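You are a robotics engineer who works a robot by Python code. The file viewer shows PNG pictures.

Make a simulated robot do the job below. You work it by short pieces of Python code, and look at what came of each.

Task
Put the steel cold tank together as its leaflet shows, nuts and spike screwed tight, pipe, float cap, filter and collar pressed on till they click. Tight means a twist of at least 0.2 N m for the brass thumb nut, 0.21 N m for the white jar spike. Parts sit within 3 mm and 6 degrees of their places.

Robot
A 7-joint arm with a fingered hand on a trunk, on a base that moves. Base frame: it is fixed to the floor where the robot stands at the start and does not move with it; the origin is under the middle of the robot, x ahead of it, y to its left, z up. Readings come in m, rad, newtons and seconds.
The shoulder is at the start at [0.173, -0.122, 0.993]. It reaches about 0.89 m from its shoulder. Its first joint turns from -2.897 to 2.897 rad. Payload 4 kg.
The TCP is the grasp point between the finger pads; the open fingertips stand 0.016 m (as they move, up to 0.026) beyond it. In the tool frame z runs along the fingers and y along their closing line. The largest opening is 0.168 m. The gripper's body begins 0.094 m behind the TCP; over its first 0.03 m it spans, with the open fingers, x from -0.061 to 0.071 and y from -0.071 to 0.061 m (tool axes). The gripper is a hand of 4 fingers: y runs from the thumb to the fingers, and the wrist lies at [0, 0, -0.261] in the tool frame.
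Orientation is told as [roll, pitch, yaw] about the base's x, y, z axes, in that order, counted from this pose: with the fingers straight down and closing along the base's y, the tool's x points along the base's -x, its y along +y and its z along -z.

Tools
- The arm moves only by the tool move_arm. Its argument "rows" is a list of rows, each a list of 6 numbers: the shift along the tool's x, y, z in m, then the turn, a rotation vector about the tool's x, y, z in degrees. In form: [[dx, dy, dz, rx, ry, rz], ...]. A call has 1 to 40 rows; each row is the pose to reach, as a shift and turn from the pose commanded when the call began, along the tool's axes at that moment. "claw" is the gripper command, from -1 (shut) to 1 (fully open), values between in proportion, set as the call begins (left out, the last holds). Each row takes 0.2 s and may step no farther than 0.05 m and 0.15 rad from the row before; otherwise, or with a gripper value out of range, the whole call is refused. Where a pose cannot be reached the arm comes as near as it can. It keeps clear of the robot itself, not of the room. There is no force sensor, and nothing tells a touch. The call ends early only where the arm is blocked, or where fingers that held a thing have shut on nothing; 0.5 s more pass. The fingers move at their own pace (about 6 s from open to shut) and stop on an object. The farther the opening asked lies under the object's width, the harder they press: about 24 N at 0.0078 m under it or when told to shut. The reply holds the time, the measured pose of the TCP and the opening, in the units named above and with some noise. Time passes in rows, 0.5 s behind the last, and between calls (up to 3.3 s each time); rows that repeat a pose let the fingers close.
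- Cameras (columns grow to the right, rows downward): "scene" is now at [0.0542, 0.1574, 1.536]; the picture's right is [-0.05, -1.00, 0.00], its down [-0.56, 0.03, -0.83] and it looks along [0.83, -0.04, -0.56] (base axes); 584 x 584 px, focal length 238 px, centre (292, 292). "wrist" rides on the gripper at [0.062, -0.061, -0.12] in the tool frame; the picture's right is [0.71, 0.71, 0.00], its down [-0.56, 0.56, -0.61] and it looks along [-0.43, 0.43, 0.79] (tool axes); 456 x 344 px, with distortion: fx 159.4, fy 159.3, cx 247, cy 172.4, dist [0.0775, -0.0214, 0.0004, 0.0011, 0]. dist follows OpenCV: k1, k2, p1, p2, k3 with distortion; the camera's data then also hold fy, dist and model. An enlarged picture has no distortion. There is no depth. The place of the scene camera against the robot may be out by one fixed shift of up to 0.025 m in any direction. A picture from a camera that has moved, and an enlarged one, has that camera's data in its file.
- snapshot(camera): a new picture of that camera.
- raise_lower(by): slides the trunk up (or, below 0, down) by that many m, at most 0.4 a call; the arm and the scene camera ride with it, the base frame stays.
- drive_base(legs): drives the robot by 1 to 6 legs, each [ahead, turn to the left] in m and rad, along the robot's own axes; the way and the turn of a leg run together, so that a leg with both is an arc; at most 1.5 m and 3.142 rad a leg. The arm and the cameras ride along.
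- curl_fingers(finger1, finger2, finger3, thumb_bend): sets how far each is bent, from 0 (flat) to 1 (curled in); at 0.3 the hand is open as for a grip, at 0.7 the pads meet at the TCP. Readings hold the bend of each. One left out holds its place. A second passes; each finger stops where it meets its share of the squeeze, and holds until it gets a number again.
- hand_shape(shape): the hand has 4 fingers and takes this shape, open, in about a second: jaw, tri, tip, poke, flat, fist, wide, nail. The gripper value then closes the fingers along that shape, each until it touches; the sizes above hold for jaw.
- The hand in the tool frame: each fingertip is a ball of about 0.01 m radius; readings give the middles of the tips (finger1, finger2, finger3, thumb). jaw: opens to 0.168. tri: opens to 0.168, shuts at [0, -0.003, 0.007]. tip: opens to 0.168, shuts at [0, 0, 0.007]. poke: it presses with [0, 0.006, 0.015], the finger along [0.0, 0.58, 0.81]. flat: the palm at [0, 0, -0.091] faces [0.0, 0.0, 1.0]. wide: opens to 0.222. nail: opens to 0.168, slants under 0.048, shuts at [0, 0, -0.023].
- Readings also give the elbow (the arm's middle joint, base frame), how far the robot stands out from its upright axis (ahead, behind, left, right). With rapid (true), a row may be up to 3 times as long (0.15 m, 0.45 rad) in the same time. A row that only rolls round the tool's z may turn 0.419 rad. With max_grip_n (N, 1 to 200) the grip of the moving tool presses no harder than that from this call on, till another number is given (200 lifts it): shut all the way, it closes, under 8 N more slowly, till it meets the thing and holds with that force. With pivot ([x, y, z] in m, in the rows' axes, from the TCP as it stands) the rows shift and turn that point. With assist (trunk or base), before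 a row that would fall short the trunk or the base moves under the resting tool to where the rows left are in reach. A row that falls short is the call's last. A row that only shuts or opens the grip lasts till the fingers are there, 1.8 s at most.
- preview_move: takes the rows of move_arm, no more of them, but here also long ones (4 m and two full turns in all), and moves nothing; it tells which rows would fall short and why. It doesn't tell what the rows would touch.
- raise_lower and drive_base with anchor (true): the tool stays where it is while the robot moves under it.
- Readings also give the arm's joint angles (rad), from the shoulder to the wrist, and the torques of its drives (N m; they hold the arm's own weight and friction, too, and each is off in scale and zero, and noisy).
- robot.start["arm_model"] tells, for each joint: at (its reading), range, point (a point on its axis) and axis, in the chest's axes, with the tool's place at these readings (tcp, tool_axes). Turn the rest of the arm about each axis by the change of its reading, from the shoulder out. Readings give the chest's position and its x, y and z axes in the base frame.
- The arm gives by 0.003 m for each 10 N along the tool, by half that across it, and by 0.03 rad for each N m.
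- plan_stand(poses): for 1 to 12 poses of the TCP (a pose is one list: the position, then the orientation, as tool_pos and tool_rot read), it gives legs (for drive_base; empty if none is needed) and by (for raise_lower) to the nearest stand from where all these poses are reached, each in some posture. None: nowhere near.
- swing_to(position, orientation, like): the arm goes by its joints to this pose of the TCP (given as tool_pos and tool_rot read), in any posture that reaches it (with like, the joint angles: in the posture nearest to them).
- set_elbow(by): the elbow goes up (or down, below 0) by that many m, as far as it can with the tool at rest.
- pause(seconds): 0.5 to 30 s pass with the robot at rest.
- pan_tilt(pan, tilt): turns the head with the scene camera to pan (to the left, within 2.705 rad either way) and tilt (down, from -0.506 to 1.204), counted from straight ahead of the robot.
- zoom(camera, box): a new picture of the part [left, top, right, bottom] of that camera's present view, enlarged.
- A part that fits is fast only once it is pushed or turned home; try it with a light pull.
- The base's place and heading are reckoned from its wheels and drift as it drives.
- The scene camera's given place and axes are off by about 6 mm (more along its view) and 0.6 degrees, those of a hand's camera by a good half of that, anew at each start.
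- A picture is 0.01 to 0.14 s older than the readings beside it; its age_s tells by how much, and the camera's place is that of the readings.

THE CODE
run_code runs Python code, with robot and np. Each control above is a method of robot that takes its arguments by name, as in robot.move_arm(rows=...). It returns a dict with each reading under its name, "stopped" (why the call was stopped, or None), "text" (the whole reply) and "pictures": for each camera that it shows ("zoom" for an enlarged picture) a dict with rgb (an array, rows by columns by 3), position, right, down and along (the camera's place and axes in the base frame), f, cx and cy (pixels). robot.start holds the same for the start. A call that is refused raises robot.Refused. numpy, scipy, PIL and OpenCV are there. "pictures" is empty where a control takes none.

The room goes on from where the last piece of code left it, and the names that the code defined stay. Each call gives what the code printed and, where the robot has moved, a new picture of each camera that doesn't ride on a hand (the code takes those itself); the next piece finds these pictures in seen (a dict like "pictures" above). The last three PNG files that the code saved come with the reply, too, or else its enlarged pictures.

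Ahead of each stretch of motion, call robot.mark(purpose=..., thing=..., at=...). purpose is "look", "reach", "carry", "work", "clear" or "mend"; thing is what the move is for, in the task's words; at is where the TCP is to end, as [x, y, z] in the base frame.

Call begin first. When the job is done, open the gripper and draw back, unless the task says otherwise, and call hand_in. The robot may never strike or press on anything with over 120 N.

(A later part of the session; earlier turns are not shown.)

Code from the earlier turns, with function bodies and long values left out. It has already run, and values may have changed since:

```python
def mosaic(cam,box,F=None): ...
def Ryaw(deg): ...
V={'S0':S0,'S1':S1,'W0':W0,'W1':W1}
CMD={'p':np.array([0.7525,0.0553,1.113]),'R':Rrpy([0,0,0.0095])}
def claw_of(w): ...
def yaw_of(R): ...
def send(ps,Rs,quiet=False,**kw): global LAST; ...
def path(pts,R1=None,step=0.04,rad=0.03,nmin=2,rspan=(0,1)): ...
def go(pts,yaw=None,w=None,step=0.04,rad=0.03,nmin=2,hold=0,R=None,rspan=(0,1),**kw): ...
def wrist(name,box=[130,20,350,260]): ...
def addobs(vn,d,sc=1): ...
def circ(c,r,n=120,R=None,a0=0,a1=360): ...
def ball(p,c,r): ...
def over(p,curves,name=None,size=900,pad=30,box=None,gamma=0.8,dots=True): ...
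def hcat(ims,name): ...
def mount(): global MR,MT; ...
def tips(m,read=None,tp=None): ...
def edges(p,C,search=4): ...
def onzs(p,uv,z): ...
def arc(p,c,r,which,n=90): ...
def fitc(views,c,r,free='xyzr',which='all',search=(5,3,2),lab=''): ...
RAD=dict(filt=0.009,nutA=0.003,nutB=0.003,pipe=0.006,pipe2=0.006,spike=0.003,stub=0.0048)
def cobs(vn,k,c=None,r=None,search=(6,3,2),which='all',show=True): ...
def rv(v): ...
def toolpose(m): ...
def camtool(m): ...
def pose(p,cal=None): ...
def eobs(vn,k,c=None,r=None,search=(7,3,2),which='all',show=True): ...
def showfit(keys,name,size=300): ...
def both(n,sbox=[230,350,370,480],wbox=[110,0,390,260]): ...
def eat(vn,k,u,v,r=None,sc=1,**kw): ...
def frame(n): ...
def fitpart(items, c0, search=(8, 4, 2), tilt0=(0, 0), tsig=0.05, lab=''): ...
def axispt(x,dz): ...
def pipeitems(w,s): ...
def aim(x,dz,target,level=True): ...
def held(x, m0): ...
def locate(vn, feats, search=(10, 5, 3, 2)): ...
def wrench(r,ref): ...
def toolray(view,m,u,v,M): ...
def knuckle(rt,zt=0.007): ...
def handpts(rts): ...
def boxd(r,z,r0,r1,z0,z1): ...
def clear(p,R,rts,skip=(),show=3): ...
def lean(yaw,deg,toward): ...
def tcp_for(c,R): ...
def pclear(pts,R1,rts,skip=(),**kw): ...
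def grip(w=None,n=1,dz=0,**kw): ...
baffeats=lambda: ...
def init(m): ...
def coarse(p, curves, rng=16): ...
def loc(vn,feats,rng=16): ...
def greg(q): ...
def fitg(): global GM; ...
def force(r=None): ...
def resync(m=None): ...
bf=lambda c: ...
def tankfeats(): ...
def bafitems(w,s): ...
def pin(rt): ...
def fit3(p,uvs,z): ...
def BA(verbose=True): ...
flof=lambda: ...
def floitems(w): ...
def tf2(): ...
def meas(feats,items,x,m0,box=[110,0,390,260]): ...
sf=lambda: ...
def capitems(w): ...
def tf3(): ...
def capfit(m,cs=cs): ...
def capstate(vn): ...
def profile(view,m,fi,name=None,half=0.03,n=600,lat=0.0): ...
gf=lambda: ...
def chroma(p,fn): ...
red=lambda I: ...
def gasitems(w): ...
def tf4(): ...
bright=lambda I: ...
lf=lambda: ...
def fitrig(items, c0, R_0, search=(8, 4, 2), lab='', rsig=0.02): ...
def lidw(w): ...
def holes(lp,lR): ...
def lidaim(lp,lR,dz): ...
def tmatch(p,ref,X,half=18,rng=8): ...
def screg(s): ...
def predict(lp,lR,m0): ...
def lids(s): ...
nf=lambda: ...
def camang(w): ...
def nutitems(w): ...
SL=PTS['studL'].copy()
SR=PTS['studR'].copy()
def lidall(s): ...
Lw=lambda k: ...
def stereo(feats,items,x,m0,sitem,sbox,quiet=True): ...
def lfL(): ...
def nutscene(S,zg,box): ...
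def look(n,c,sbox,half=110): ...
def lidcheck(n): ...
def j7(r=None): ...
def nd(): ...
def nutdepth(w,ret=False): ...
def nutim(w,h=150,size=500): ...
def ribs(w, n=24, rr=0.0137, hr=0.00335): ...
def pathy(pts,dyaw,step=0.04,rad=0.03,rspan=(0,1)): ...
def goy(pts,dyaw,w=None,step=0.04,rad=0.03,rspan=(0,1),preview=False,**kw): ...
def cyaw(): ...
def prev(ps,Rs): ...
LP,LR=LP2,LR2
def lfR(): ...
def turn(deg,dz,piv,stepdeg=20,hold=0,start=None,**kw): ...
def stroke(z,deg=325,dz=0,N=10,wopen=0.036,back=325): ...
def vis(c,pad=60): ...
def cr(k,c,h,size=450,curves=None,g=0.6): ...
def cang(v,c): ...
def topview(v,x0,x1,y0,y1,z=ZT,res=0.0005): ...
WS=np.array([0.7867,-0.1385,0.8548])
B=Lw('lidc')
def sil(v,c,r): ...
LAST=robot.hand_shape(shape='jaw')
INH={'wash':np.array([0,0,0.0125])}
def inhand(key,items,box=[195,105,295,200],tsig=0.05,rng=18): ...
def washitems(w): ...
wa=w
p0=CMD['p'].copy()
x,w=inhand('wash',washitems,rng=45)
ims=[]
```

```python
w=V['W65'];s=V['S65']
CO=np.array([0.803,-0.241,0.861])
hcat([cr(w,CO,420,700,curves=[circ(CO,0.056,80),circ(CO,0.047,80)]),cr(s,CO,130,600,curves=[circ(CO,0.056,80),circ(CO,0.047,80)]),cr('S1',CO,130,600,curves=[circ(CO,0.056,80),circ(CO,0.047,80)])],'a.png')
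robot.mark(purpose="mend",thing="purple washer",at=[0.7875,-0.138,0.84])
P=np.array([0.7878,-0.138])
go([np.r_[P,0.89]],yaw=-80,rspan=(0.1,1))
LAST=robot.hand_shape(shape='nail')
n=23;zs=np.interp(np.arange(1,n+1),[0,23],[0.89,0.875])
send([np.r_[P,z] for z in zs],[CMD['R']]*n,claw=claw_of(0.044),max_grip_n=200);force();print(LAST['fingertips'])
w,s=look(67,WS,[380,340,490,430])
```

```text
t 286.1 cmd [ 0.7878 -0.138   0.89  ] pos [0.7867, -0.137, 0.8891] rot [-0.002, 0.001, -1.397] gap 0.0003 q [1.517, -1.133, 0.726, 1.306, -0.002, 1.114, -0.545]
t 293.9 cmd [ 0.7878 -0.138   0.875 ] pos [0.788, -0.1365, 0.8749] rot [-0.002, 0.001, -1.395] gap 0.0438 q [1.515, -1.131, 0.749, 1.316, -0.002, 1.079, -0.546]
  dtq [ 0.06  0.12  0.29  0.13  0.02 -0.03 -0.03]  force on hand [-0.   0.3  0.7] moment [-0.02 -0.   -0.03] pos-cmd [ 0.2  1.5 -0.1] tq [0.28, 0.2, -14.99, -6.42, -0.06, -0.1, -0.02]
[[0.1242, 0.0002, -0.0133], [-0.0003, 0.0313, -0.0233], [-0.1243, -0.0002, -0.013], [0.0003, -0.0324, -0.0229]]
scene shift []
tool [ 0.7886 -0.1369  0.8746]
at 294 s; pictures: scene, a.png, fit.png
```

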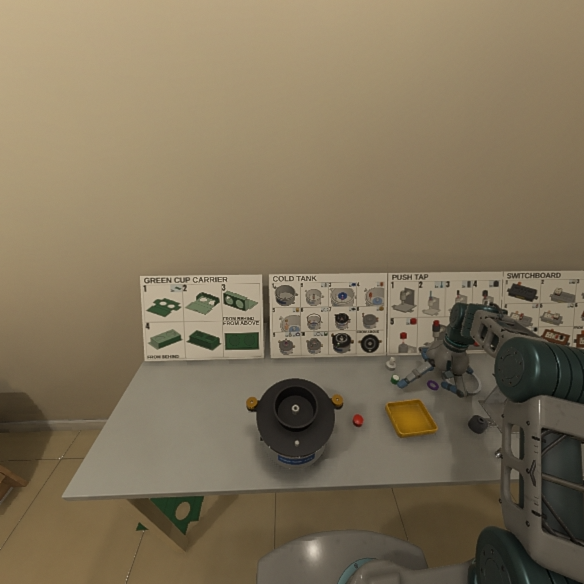

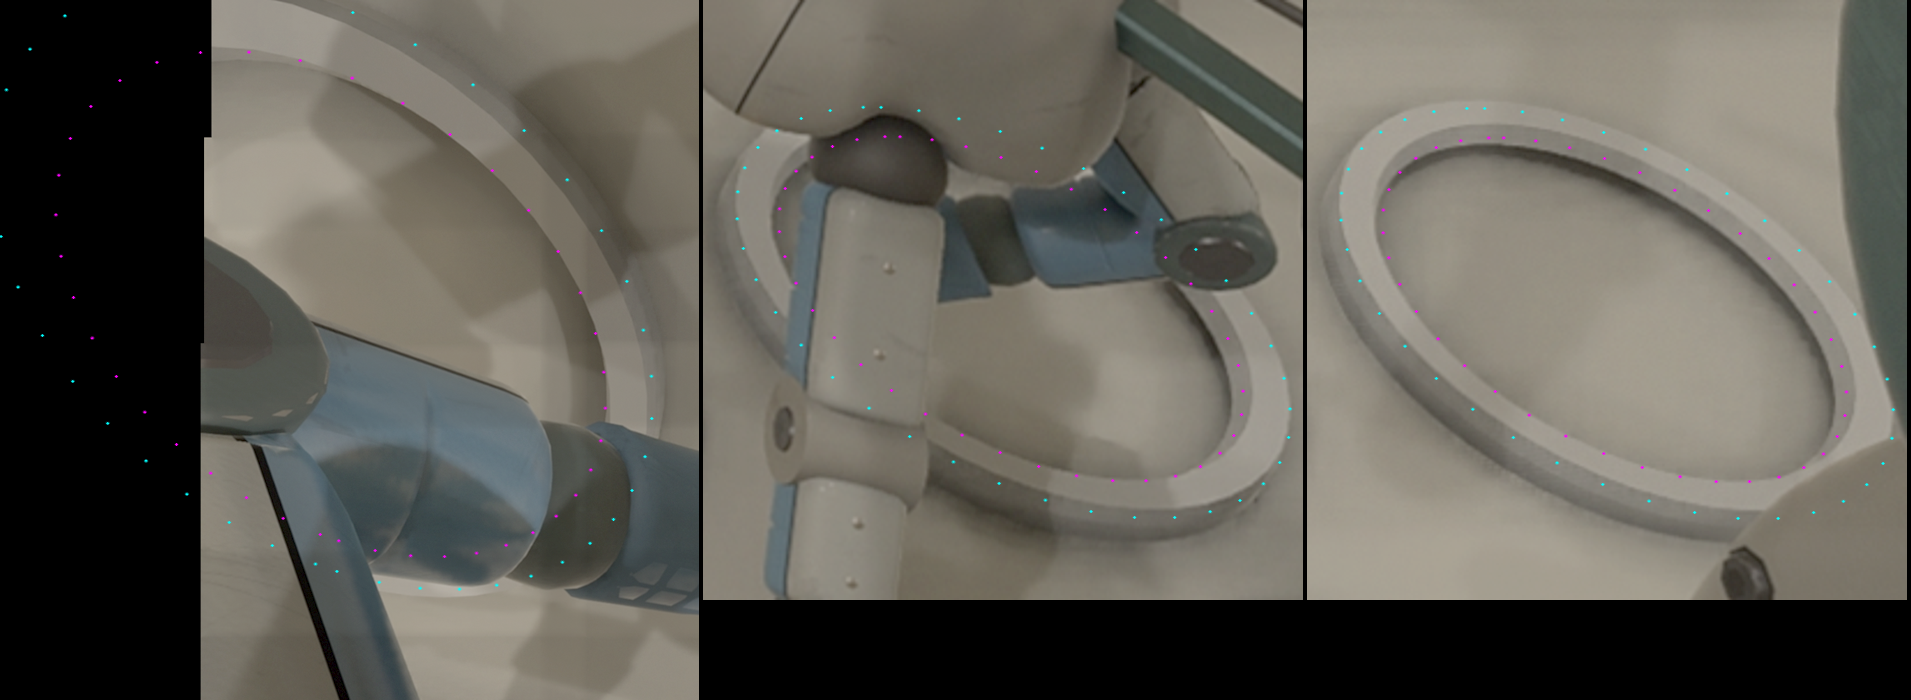

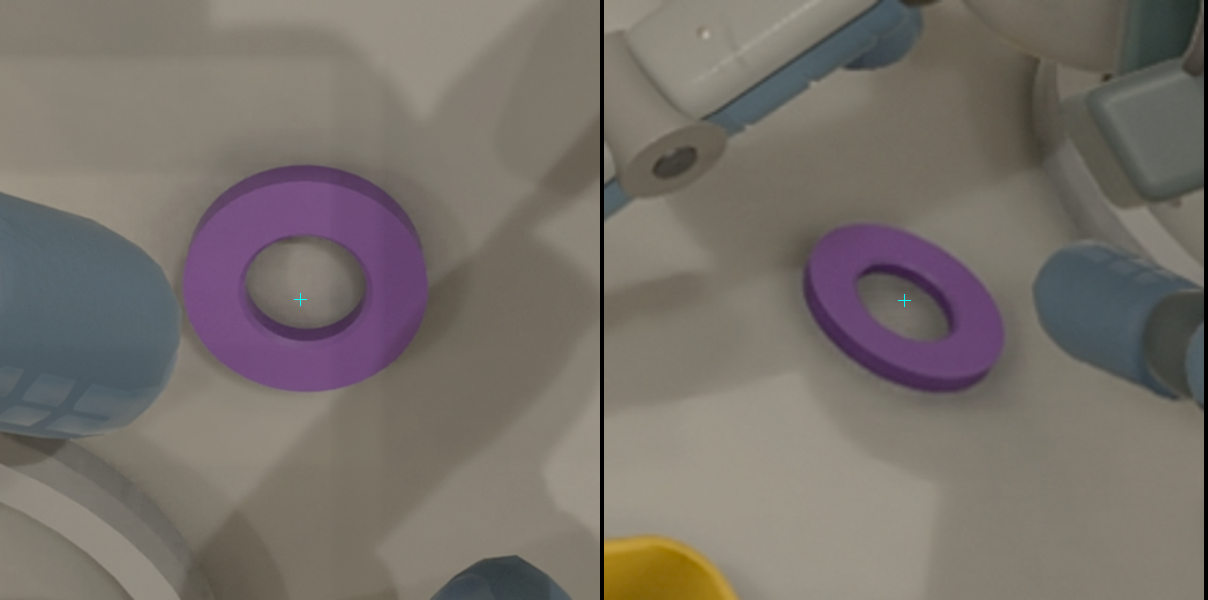

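```python
def washitems(w):
    a=camang(w)
    return [(w,-0.00085,0.00858,(a-60,a+10)),(w,-0.00085,0.00858,(a+130,a+245))]+[(w,0,0.0171,(a+k0,a+k1)) for k0,k1 in((125,195),(255,280))]+[(w,-0.0049,0.0171,(a-55,a-5))]
INH['wash']=np.array([0.001,-0.002,0.0195]);w=V['W67'];print(camang(w),cyaw())
x,w=inhand('wash',washitems,rng=25)
t,R=toolpose(w);off=R@np.r_[INH['wash'][:2],0];print(off*1000)
P=CMD['p']+0.8*off
go([np.r_[P[:2],0.852],np.r_[P[:2],0.8445]],step=0.008,max_grip_n=5);F=force();print(LAST['fingertips'])
INH['wash']=np.array([0,0,-0.009]);x,w=inhand('wash',washitems,box=[185,110,305,230],rng=25)
```

```text
143.36388782847686 -80.0
t 293.9 in hand [-1.19 -0.81 23.14] deg [-0.71  3.93] [(60, 0.12), (60, 0.05), (60, 0.1), (60, 0.06), (60, 0.04)]
[-0.58717089 -1.30857405  0.        ]
t 295.4 cmd [ 0.7873 -0.139   0.8445] pos [0.7865, -0.1376, 0.8461] rot [-0.002, 0.001, -1.395] gap 0.0438 q [1.517, -1.131, 0.798, 1.34, -0.002, 1.005, -0.55]
  dtq [ 0.38 -0.34  0.32  0.55  0.08  0.01 -0.02]  force on hand [ 0.9 -0.3  0.9] moment [ 0.19  0.16 -0.02] pos-cmd [-0.8  1.4  1.6] tq [0.6, -0.26, -15.13, -5.81, 0.0, -0.06, -0.01]
[[0.1242, 0.0002, -0.0133], [-0.0003, 0.0313, -0.0233], [-0.1243, -0.0002, -0.013], [0.0003, -0.0324, -0.0229]]
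t 295.4 in hand [-0.07 -0.58 -8.03] deg [-0.31  1.84] [(57, 0.05), (60, 0.05), (60, 0.05), (60, 0.04), (60, 0.04)]
at 295 s; pictures: scene, fit.png
```

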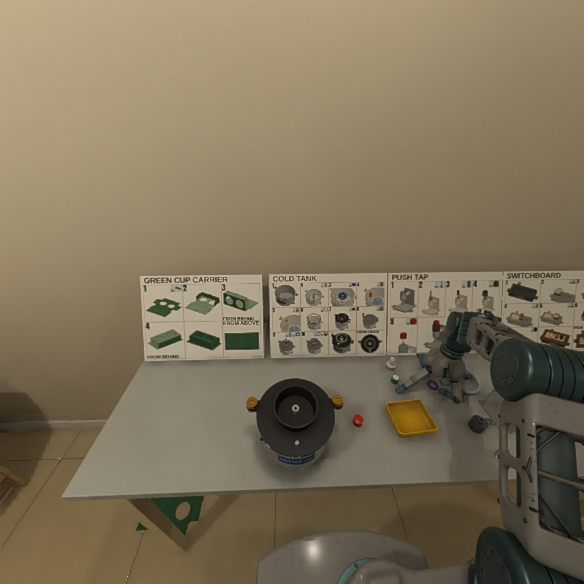

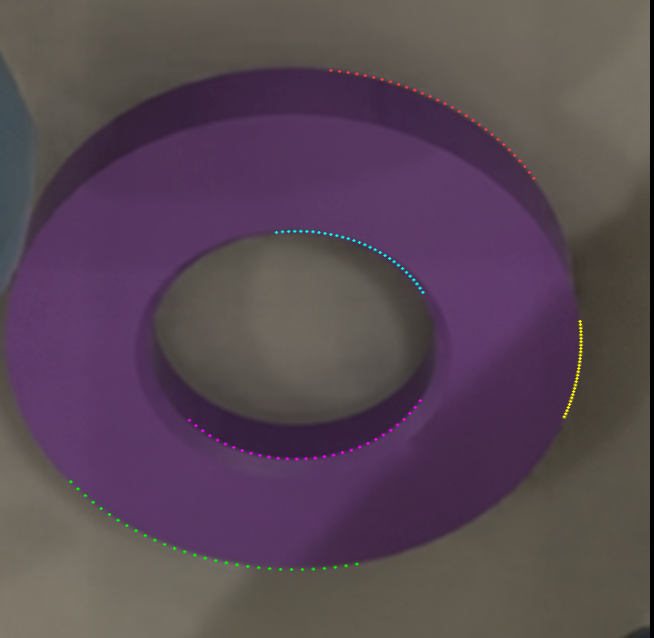

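```python
go(CMD['p']+[-0.0003,0,-0.0045],step=0.003);F=force();print(LAST['fingertips'])
INH['wash']+=[0,0,-0.004];x,w=inhand('wash',washitems,box=[185,110,305,230],rng=25)
```

```text
t 296.3 cmd [ 0.787 -0.139  0.84 ] pos [0.788, -0.138, 0.844] rot [0.0, -0.001, -1.395] gap 0.0438 q [1.517, -1.129, 0.803, 1.34, -0.002, 0.998, -0.55]
  dtq [-0.49  0.5   3.06  1.37 -0.06  0.05  0.04]  force on hand [-0.9  0.3  6.2] moment [-0.22 -0.21  0.04] pos-cmd [1. 1. 4.] tq [-0.27, 0.58, -12.41, -4.98, -0.14, -0.02, 0.05]
[[0.1251, -0.0002, -0.0141], [-0.0003, 0.0313, -0.0233], [-0.1265, 0.0, -0.0145], [0.0003, -0.0324, -0.0229]]
t 296.3 in hand [  0.07  -0.62 -10.25] deg [0.01 1.96] [(60, 0.04), (60, 0.04), (60, 0.05), (60, 0.04), (60, 0.03)]
at 296 s; pictures: scene, fit.png
```

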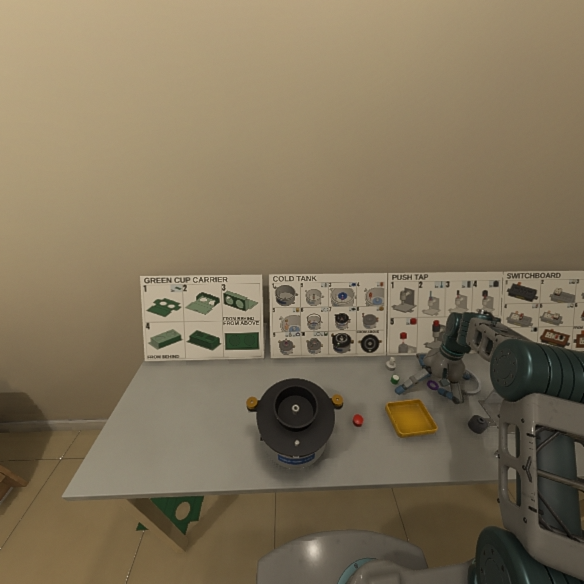

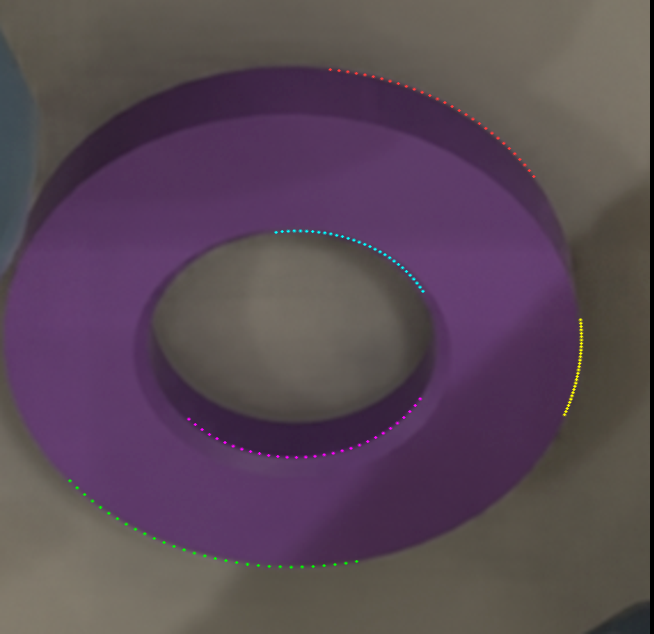

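```python
go(CMD['p']+[-0.0002,0,-0.007],step=0.003);F=force();print(LAST['fingertips'],LAST['bend'])
INH['wash']+=[0,0,-0.004];x,w=inhand('wash',washitems,box=[185,110,305,230],rng=25)
```

```text
t 297.6 cmd [ 0.7868 -0.139   0.833 ] pos [0.7874, -0.1395, 0.8418] rot [0.005, 0.003, -1.397] gap 0.0438 q [1.517, -1.126, 0.806, 1.342, -0.01, 0.991, -0.546]
  dtq [-0.27 -1.02  7.85  5.66 -0.26  0.37 -0.02]  force on hand [ 2.2 -2.6 16.5] moment [ 0.25  0.32 -0.01] pos-cmd [ 0.6 -0.5  8.8] tq [-0.05, -0.94, -7.63, -0.68, -0.35, 0.29, -0.01]
[[0.1265, 0.0003, -0.0148], [-0.0003, 0.0313, -0.0233], [-0.1273, -0.0002, -0.0158], [0.0003, -0.0324, -0.0229]] [0.0, 0.65, 0.0, 0.45]
t 297.6 in hand [  0.33  -0.45 -12.19] deg [0.07 1.98] [(58, 0.08), (60, 0.05), (60, 0.05), (60, 0.03), (60, 0.03)]
at 298 s; pictures: scene, fit.png
```

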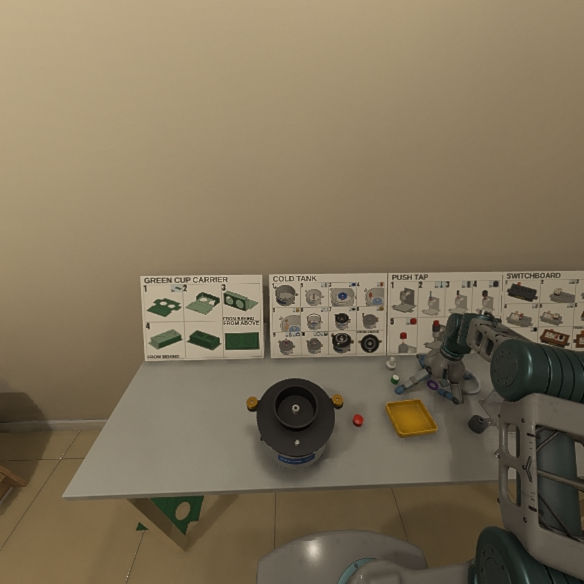

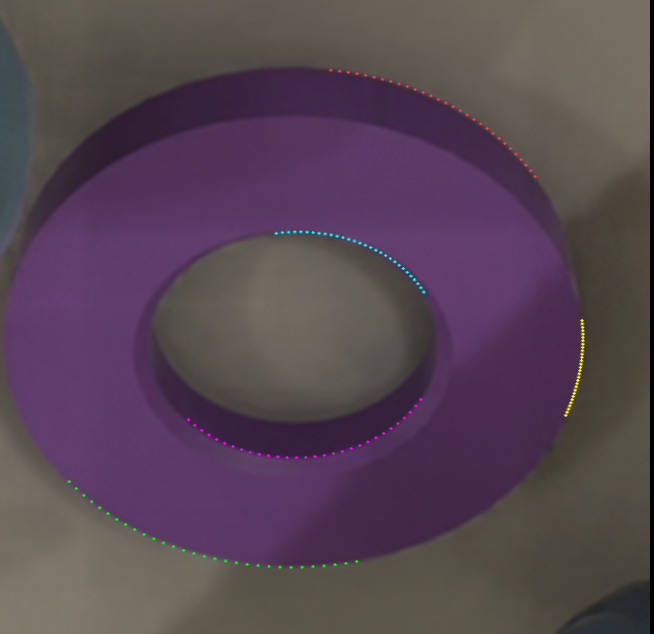

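```python
for k in range(2):
    go(CMD['p']+[0,0,-0.008],step=0.003);F=force();print(LAST['fingertips'],LAST['bend'])
    INH['wash']+=[0,0,-0.002];x,w=inhand('wash',washitems,box=[185,110,305,230],rng=25)
    if LAST['stopped'] or F[2]>36: break
t,R=toolpose(w);tp=[t+R@np.array(f) for f in LAST['fingertips']]
hcat([cr(w,x[:3],330,900,curves=[ball(w,tp[i],0.0097) for i in(1,3)])],'a.png')
```

```text
t 299.3 cmd [ 0.7868 -0.139   0.825 ] pos [0.7886, -0.1386, 0.8402] rot [0.008, -0.003, -1.399] gap 0.0438 q [1.517, -1.126, 0.81, 1.344, -0.007, 0.981, -0.548]
  dtq [-0.68 -1.02 13.16  8.59 -0.31 -0.06  0.  ]  force on hand [ 1.  -2.4 28.9] moment [0.29 0.43 0.01] pos-cmd [ 1.8  0.4 15.2] tq [-0.46, -0.94, -2.34, 2.26, -0.39, -0.14, 0.01]
[[0.1268, -0.0006, -0.0161], [-0.0003, 0.0313, -0.0233], [-0.1273, -0.0002, -0.0158], [0.0003, -0.0324, -0.0229]] [0.0, 0.65, 0.0, 0.45]
t 299.3 in hand [  0.82  -0.48 -13.5 ] deg [0.55 1.86] [(60, 0.06), (60, 0.05), (60, 0.04), (60, 0.04), (60, 0.04)]
t 301.0 cmd [ 0.7868 -0.139   0.817 ] pos [0.7889, -0.1389, 0.8398] rot [0.016, -0.004, -1.398] gap 0.0438 q [1.515, -1.122, 0.813, 1.344, -0.01, 0.972, -0.548]
  dtq [-2.07 -1.09 21.08 12.59 -0.6  -0.69  0.06]  force on hand [-2.2 -2.5 47.1] moment [0.15 0.47 0.07] pos-cmd [ 2.1  0.1 22.8] tq [-1.85, -1.01, 5.56, 6.26, -0.69, -0.78, 0.07]
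[[0.1281, 0.0001, -0.016], [-0.0003, 0.0313, -0.0233], [-0.1273, -0.0002, -0.0158], [0.0003, -0.0324, -0.0229]] [0.0, 0.65, 0.0, 0.45]
t 301.0 in hand [  1.18  -0.61 -13.89] deg [0.98 1.84] [(60, 0.04), (60, 0.05), (60, 0.05), (60, 0.03), (60, 0.04)]
at 301 s; pictures: scene, fit.png, a.png
```

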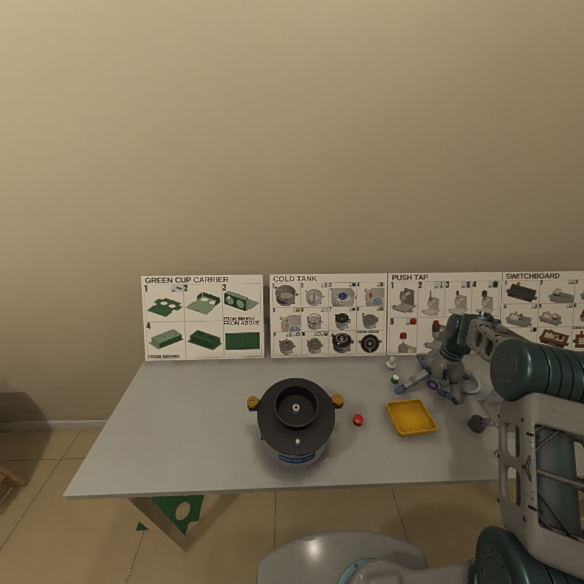

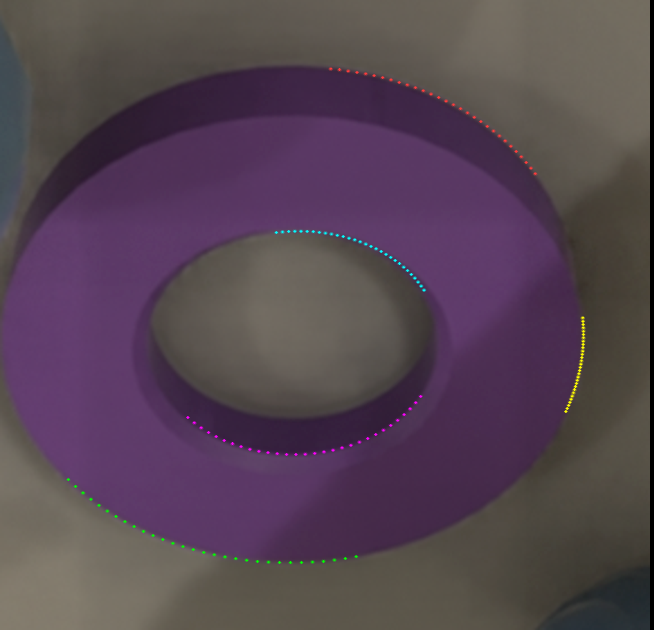

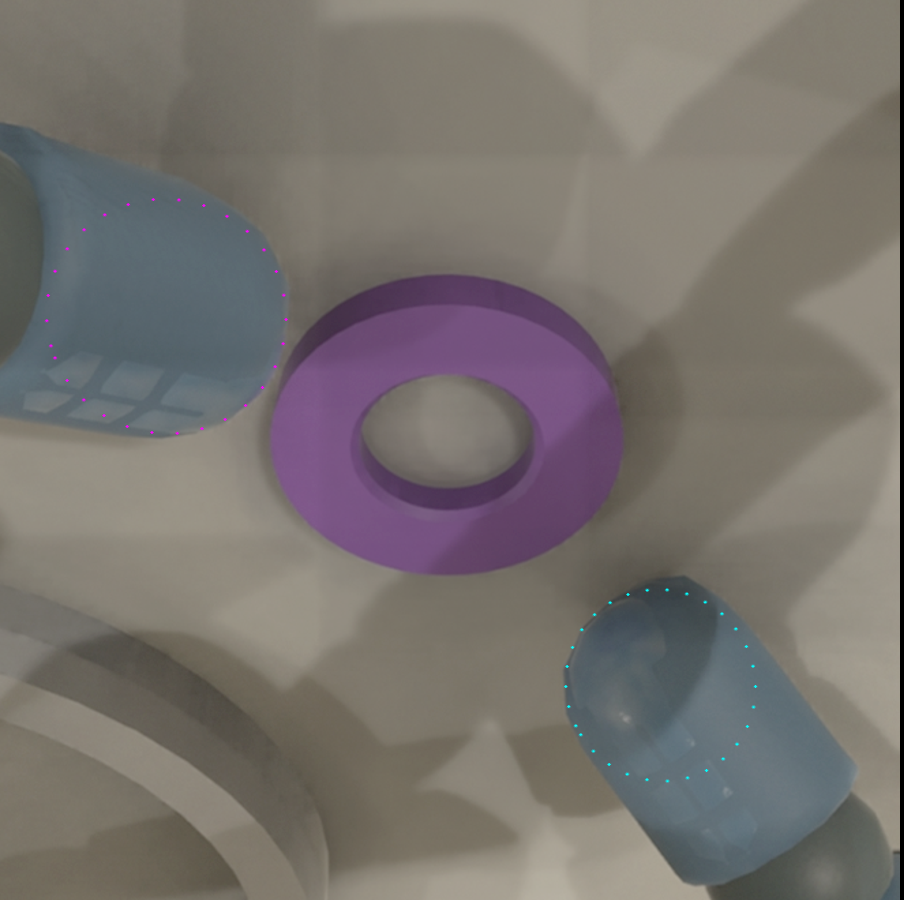

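```python
p=CMD['p']+[-0.0004,0.0004,0.006]
send([p]*6,[CMD['R']]*6,claw=claw_of(0.018),max_grip_n=5);F=force();print(LAST['fingertips'],LAST['bend'])
x,w=inhand('wash',washitems,box=[185,110,305,230],rng=25)
t,R=toolpose(w);tp=[t+R@np.array(f) for f in LAST['fingertips']]
hcat([cr(w,x[:3],330,900,curves=[ball(w,tp[i],0.0097) for i in(1,3)])],'a.png')
```

```text
t 302.3 cmd [ 0.7864 -0.1386  0.823 ] pos [0.7887, -0.1388, 0.8386] rot [0.011, 0.0, -1.399] gap 0.0254 q [1.515, -1.122, 0.81, 1.349, -0.01, 0.974, -0.546]
  dtq [-1.14 -0.8  15.47  9.95 -0.33  0.12 -0.01]  force on hand [ 0.8 -2.6 33.5] moment [ 0.25  0.27 -0.  ] pos-cmd [ 2.3 -0.2 15.6] tq [-0.92, -0.72, -0.02, 3.63, -0.42, 0.04, 0.0]
[[0.1278, 0.0005, -0.0171], [-0.0004, 0.0214, -0.0243], [-0.1281, 0.0004, -0.0165], [0.0009, -0.0221, -0.0244]] [0.0, 0.72, 0.0, 0.48]
t 302.3 in hand [  0.38   0.25 -14.19] deg [0.81 2.07] [(60, 0.04), (60, 0.05), (60, 0.05), (60, 0.03), (60, 0.04)]
at 302 s; pictures: scene, fit.png, a.png
```

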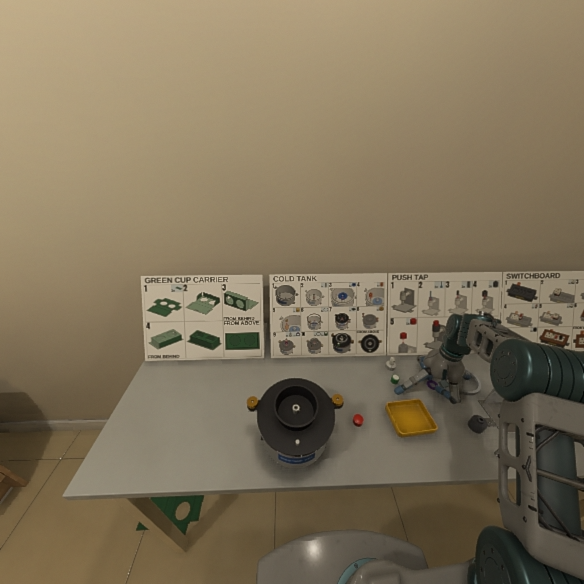

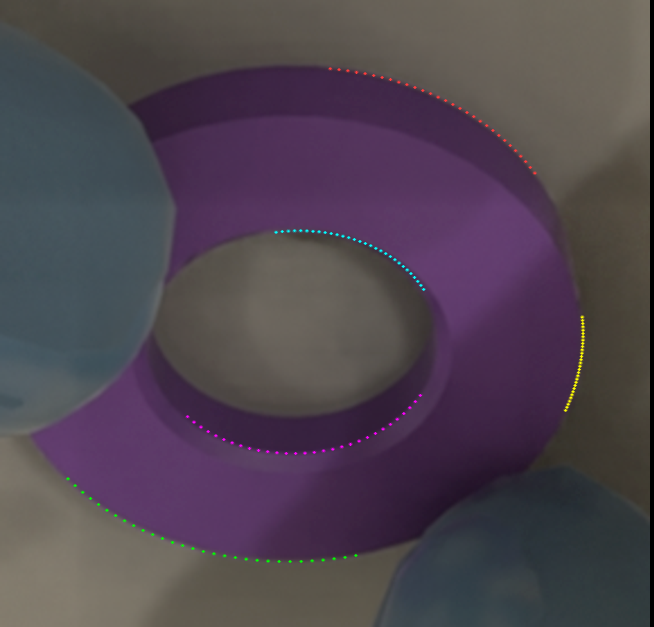

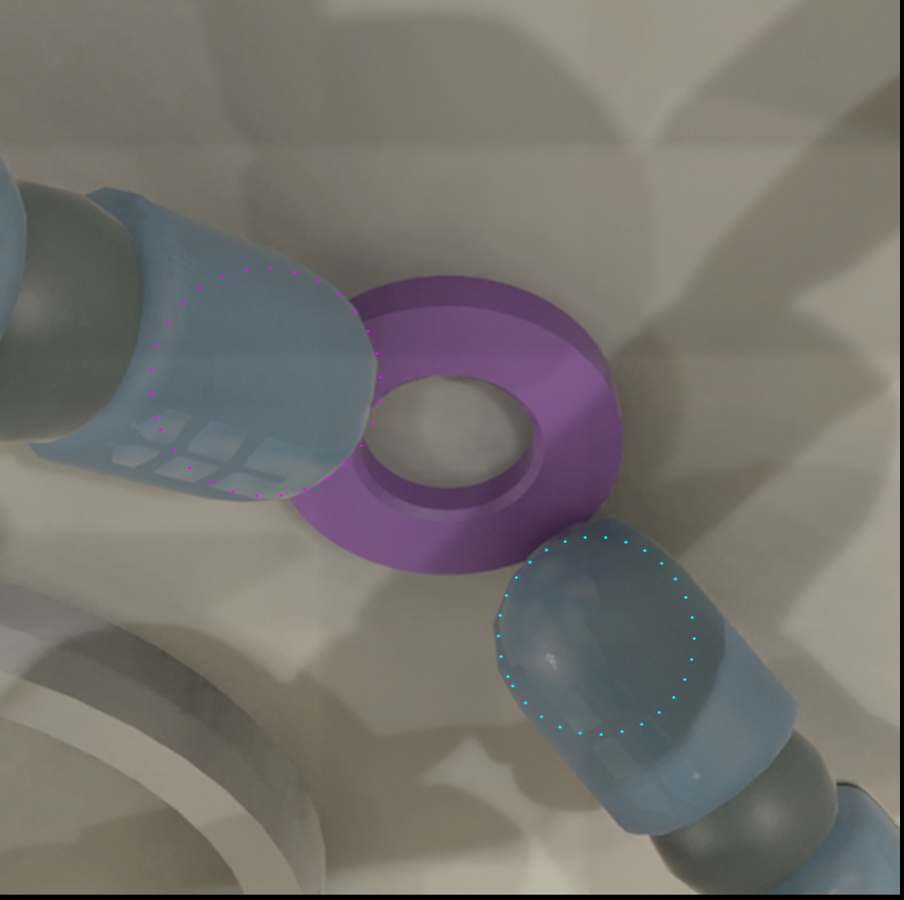

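```python
robot.mark(purpose="carry",thing="purple washer",at=[0.6513,0.3166,0.977])
p0=CMD['p'].copy()
send([p0+[0,0,z] for z in (0.004,0.011,0.018,0.025,0.031)],[CMD['R']]*5);force();print(LAST['fingertips'])
x,w=inhand('wash',washitems,box=[185,100,305,230],rng=60)
t,R=toolpose(w);tp=[t+R@np.array(f) for f in LAST['fingertips']]
s=mosaic('scene',[385,335,481,431]);screg(s)
hcat([cr(w,x[:3],330,800,curves=[ball(w,tp[i],0.0097) for i in(1,3)]),cr(s,WS,100,700,curves=[circ(WS,0.0171,40)])],'a.png')
```

```text
t 303.8 cmd [ 0.7864 -0.1386  0.854 ] pos [0.785, -0.1373, 0.8546] rot [-0.002, 0.001, -1.396] gap 0.025 q [1.531, -1.147, 0.785, 1.325, -0.002, 1.033, -0.546]
  dtq [-0.46  0.26  0.36 -0.05  0.01  0.16 -0.02]  force on hand [-0.5  0.1  0.2] moment [-0.05 -0.28 -0.01] pos-cmd [-1.4  1.3  0.6] tq [-0.24, 0.34, -15.07, -6.49, -0.07, 0.09, -0.01]
[[0.1119, -0.0008, -0.0031], [-0.0004, 0.0214, -0.0243], [-0.113, 0.0007, -0.0043], [0.0009, -0.0221, -0.0244]]
t 303.8 in hand [  0.39   0.34 -13.84] deg [2.52 2.2 ] [(60, 0.12), (60, 0.05), (60, 0.04), (60, 0.04), (60, 0.04)]
scene shift []
at 304 s; pictures: scene, fit.png, a.png
```

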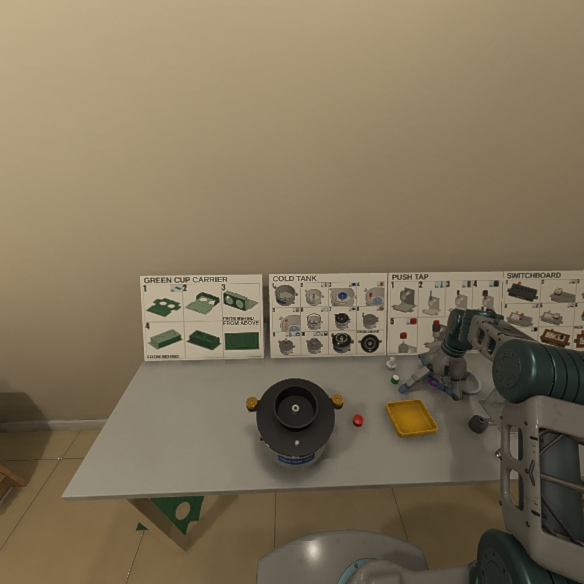

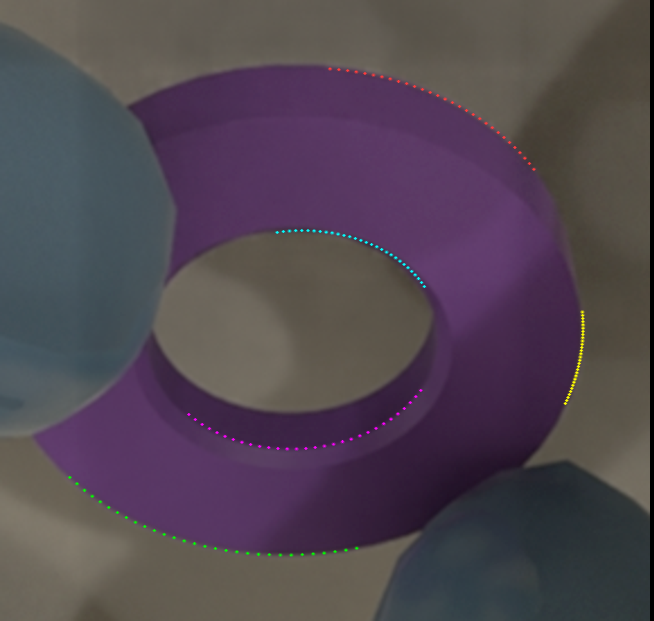

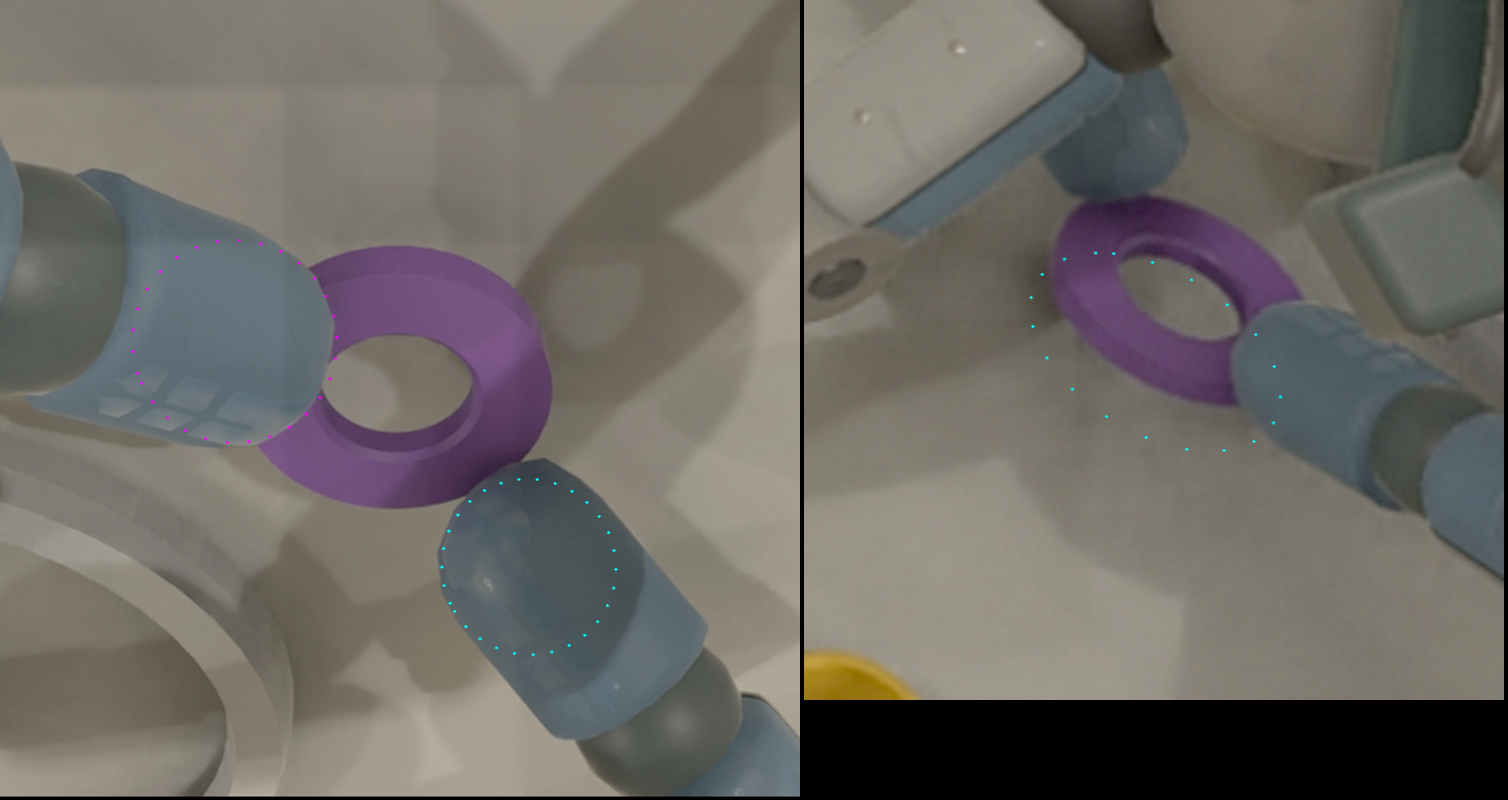

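```python
wa=w
go(CMD['p']+[0,0,0.036],step=0.01);print(LAST['fingertips'])
x,w=inhand('wash',washitems,box=[185,100,305,230],rng=60)
hcat([over(v,[x[:3]],None,700,box=[v['cx']-220,v['cy']-160,v['cx']+200,v['cy']+260],gamma=0.6) for v in(wa,w)],'a.png')
for zb in (0.984,0.982,0.980):
    print(zb,clear(np.r_[B[:2],zb-0.0089],Ryaw(37),[(0.114,-0.005),(0.0217,-0.0243)]*2,skip=('wall','gasket','flange')))
```

```text
t 305.7 cmd [ 0.7864 -0.1386  0.89  ] pos [0.785, -0.1376, 0.8922] rot [-0.002, 0.001, -1.396] gap 0.025 q [1.513, -1.126, 0.714, 1.316, -0.002, 1.114, -0.548]
[[0.1073, 0.0003, 0.0005], [-0.0004, 0.0214, -0.0243], [-0.1106, 0.0008, -0.0017], [0.0009, -0.0221, -0.0244]]
t 305.7 in hand [  0.92  -0.63 -15.11] deg [1.97 0.42] [(60, 0.0), (52, 0.05), (60, 0.0), (60, 0.03), (60, 0.04)]
0.984 {'cup': 2.3, 'cuplow': 12.7, 'boss': 12.8}
0.982 {'cup': 0.5, 'cuplow': 11.0, 'boss': 11.4}
0.98 {'cup': -1.4, 'cuplow': 9.1, 'boss': 10.1}
at 306 s; pictures: scene, fit.png, a.png
```

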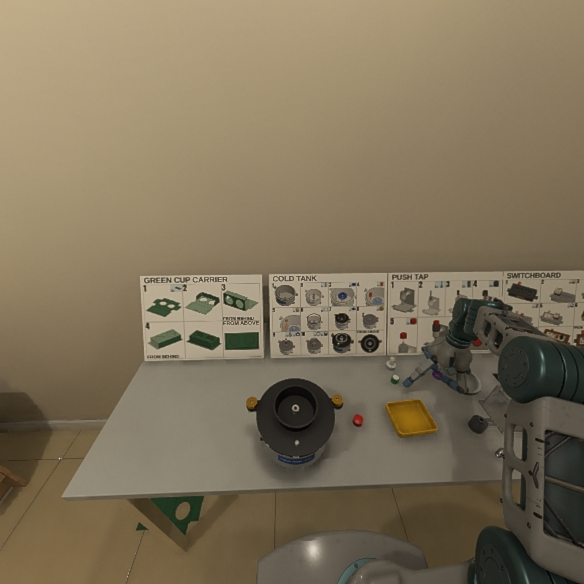

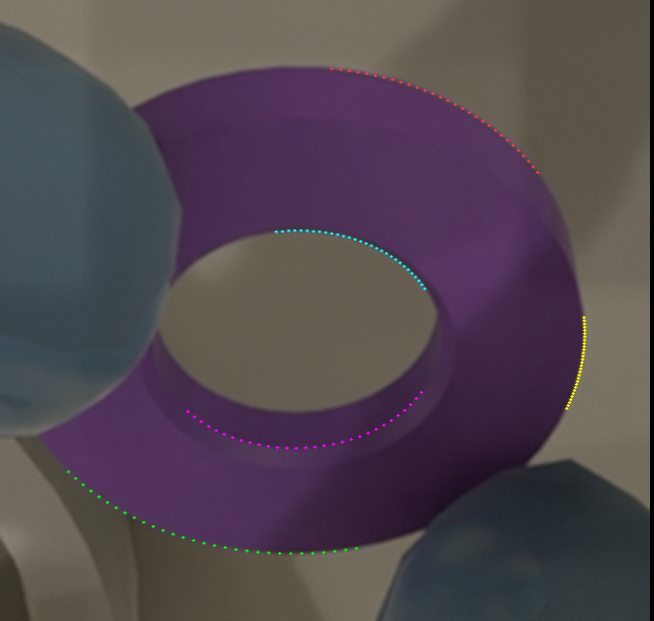

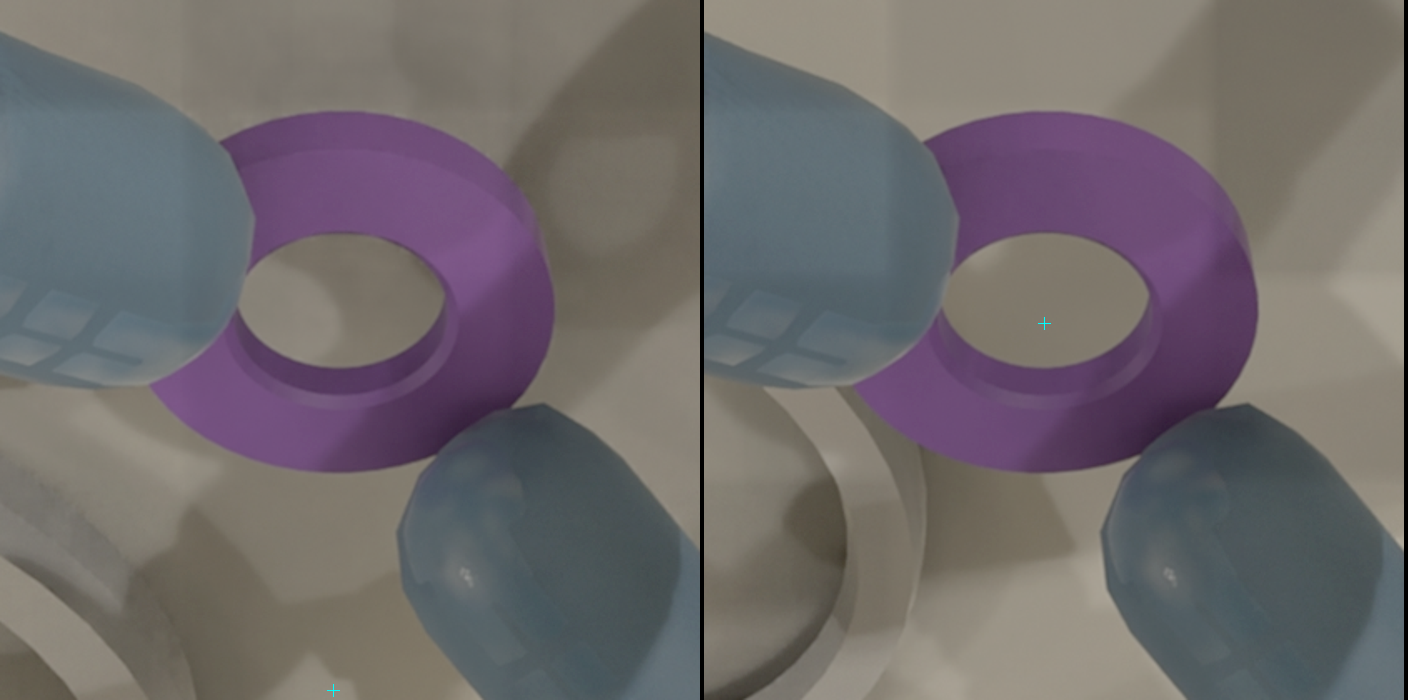

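```python
B=Lw('lidc');m0=w
T=np.r_[B[:2]+[0.0005,0.0004],0.984]
pts=[np.r_[CMD['p'][:2],0.97],[0.72,0.05,1.035],np.r_[T[:2],1.035],T]
pclear(pts,Ryaw(37),[(0.10,0.004),(0.0217,-0.0243)]*2,rspan=(0.05,0.85),rad=0.025)
go(pts,yaw=37,rspan=(0.05,0.85),step=0.035,rad=0.025);force();print(LAST['fingertips'])
w,s=both(68,sbox=[220,350,370,480]);screg(s);init(w);print(toolpose(w)[0])
hcat([over(w,[circ(Lw('lidc'),RAD['lidc'],30),circ(Lw('cupi'),RAD['cupi'],72),circ(Lw('vent'),0.004,20),circ(LP,RAD['plate'],72),circ(SR,0.002,20),circ(SL,0.002,20)],None,900,box=[0,0,w['rgb'].shape[1],w['rgb'].shape[0]],gamma=0.6),cr(s,B,150,700,curves=[circ(Lw('lidc'),RAD['lidc'],30),circ(Lw('cupi'),RAD['cupi'],72)])],'a.png')
```

```text
min clearance (('lid', 5.1), 39) of 40
t 310.3 cmd [0.6518 0.317  0.984 ] pos [0.6522, 0.3175, 0.9845] rot [0.004, 0.004, 0.639] gap 0.025 q [1.262, -2.051, 0.258, 1.686, -0.012, 1.203, -1.401]
  dtq [ 0.23  0.36 -0.19 -0.29 -0.1  -0.03 -0.01]  force on hand [-0.3  0.2 -0.6] moment [-0.2  -0.18 -0.01] pos-cmd [0.4 0.5 0.5] tq [0.45, 0.44, -11.07, -7.08, -0.18, -0.1, 0.0]
[[0.1073, 0.0003, 0.0005], [-0.0004, 0.0214, -0.0243], [-0.1106, 0.0008, -0.0017], [0.0009, -0.0221, -0.0244]]
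scene shift [[0.08, -0.46], [-0.05, -0.51], [-0.16, -0.51], [0.15, -0.54]]
[0.65313371 0.31771866 0.98483596]
at 310 s; pictures: scene, a.png
```

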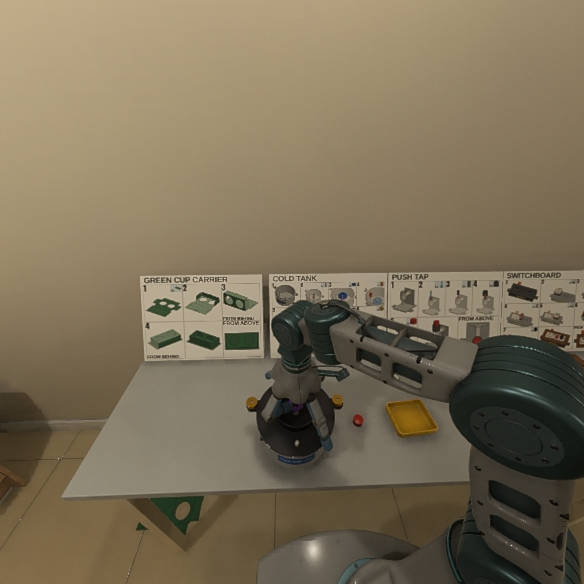

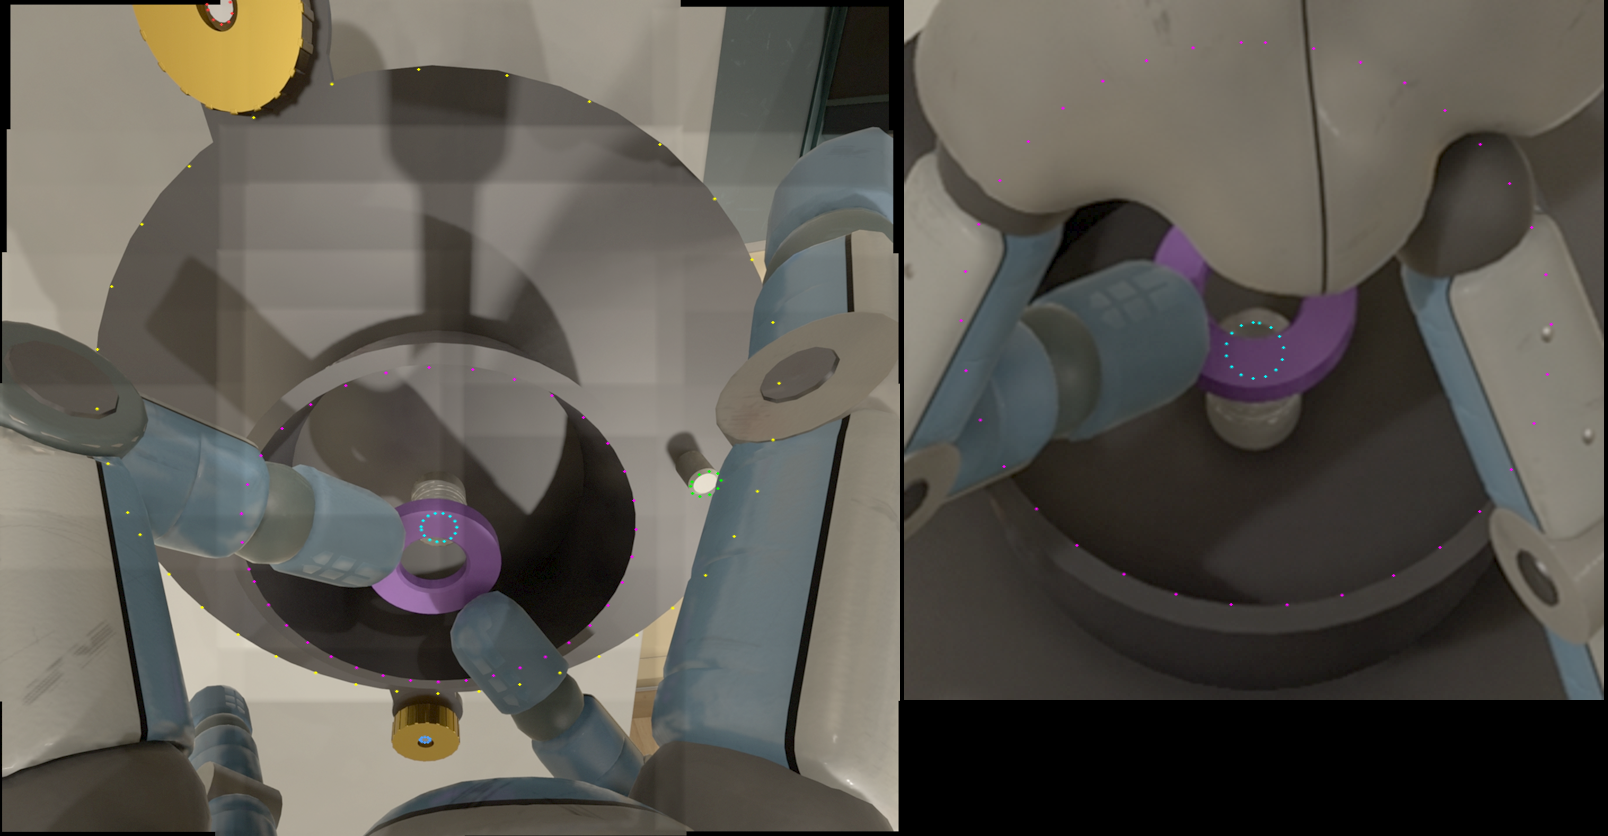

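```python
def lfC(): return [(Lw('cupi'),RAD['cupi'],(145,225)),(Lw('cupi'),RAD['cupi'],(20,95)),(LP,RAD['plate'],(225,265)),(LP,RAD['plate'],(292,315)),(np.r_[SL[:2],0.9813],0.0032,'all')]
def washfit(w,s,c):
    a=camang(w);b=cang(s,c)
    it=[(w,-0.00085,0.00858,(a+130,a+245)),(w,0,0.0171,(a+125,a+195)),(w,0,0.0171,(a+255,a+280)),(w,-0.0049,0.0171,(a-55,a+15)),(s,-0.0049,0.0171,(b-20,b+60)),(s,-0.00085,0.00858,(b-50,b+60))]
    return fitpart(it,c,search=(6,4,2),tsig=0.02)
loc('W68',lfC());t,R=toolpose(w);print(t)
x=washfit(w,s,t+R@[0.0006,0,-0.0145]);print('offset',(x[:3]-B)*1000,'in hand',R.T@(x[:3]-t)*1000)
```

```text
W68 d [ 1.18  1.34  1.14 -4.14  3.66 -9.55] [(60, 0.03), (58, 0.05), (60, 0.06), (60, 0.05), (58, 0.09)]
[0.65300199 0.31832458 0.98514304]
 pos [ 652.67  316.92 1000.68] tilt deg [-0.73  1.79] [(60, 0.02), (60, 0.0), (60, 0.03), (59, 0.03), (59, 0.0), (60, 0.1)]
offset [ 1.34971996  0.33747075 16.94139536] in hand [  1.18550362  -0.95122674 -15.53374603]
at 310 s; pictures: fit.png
```

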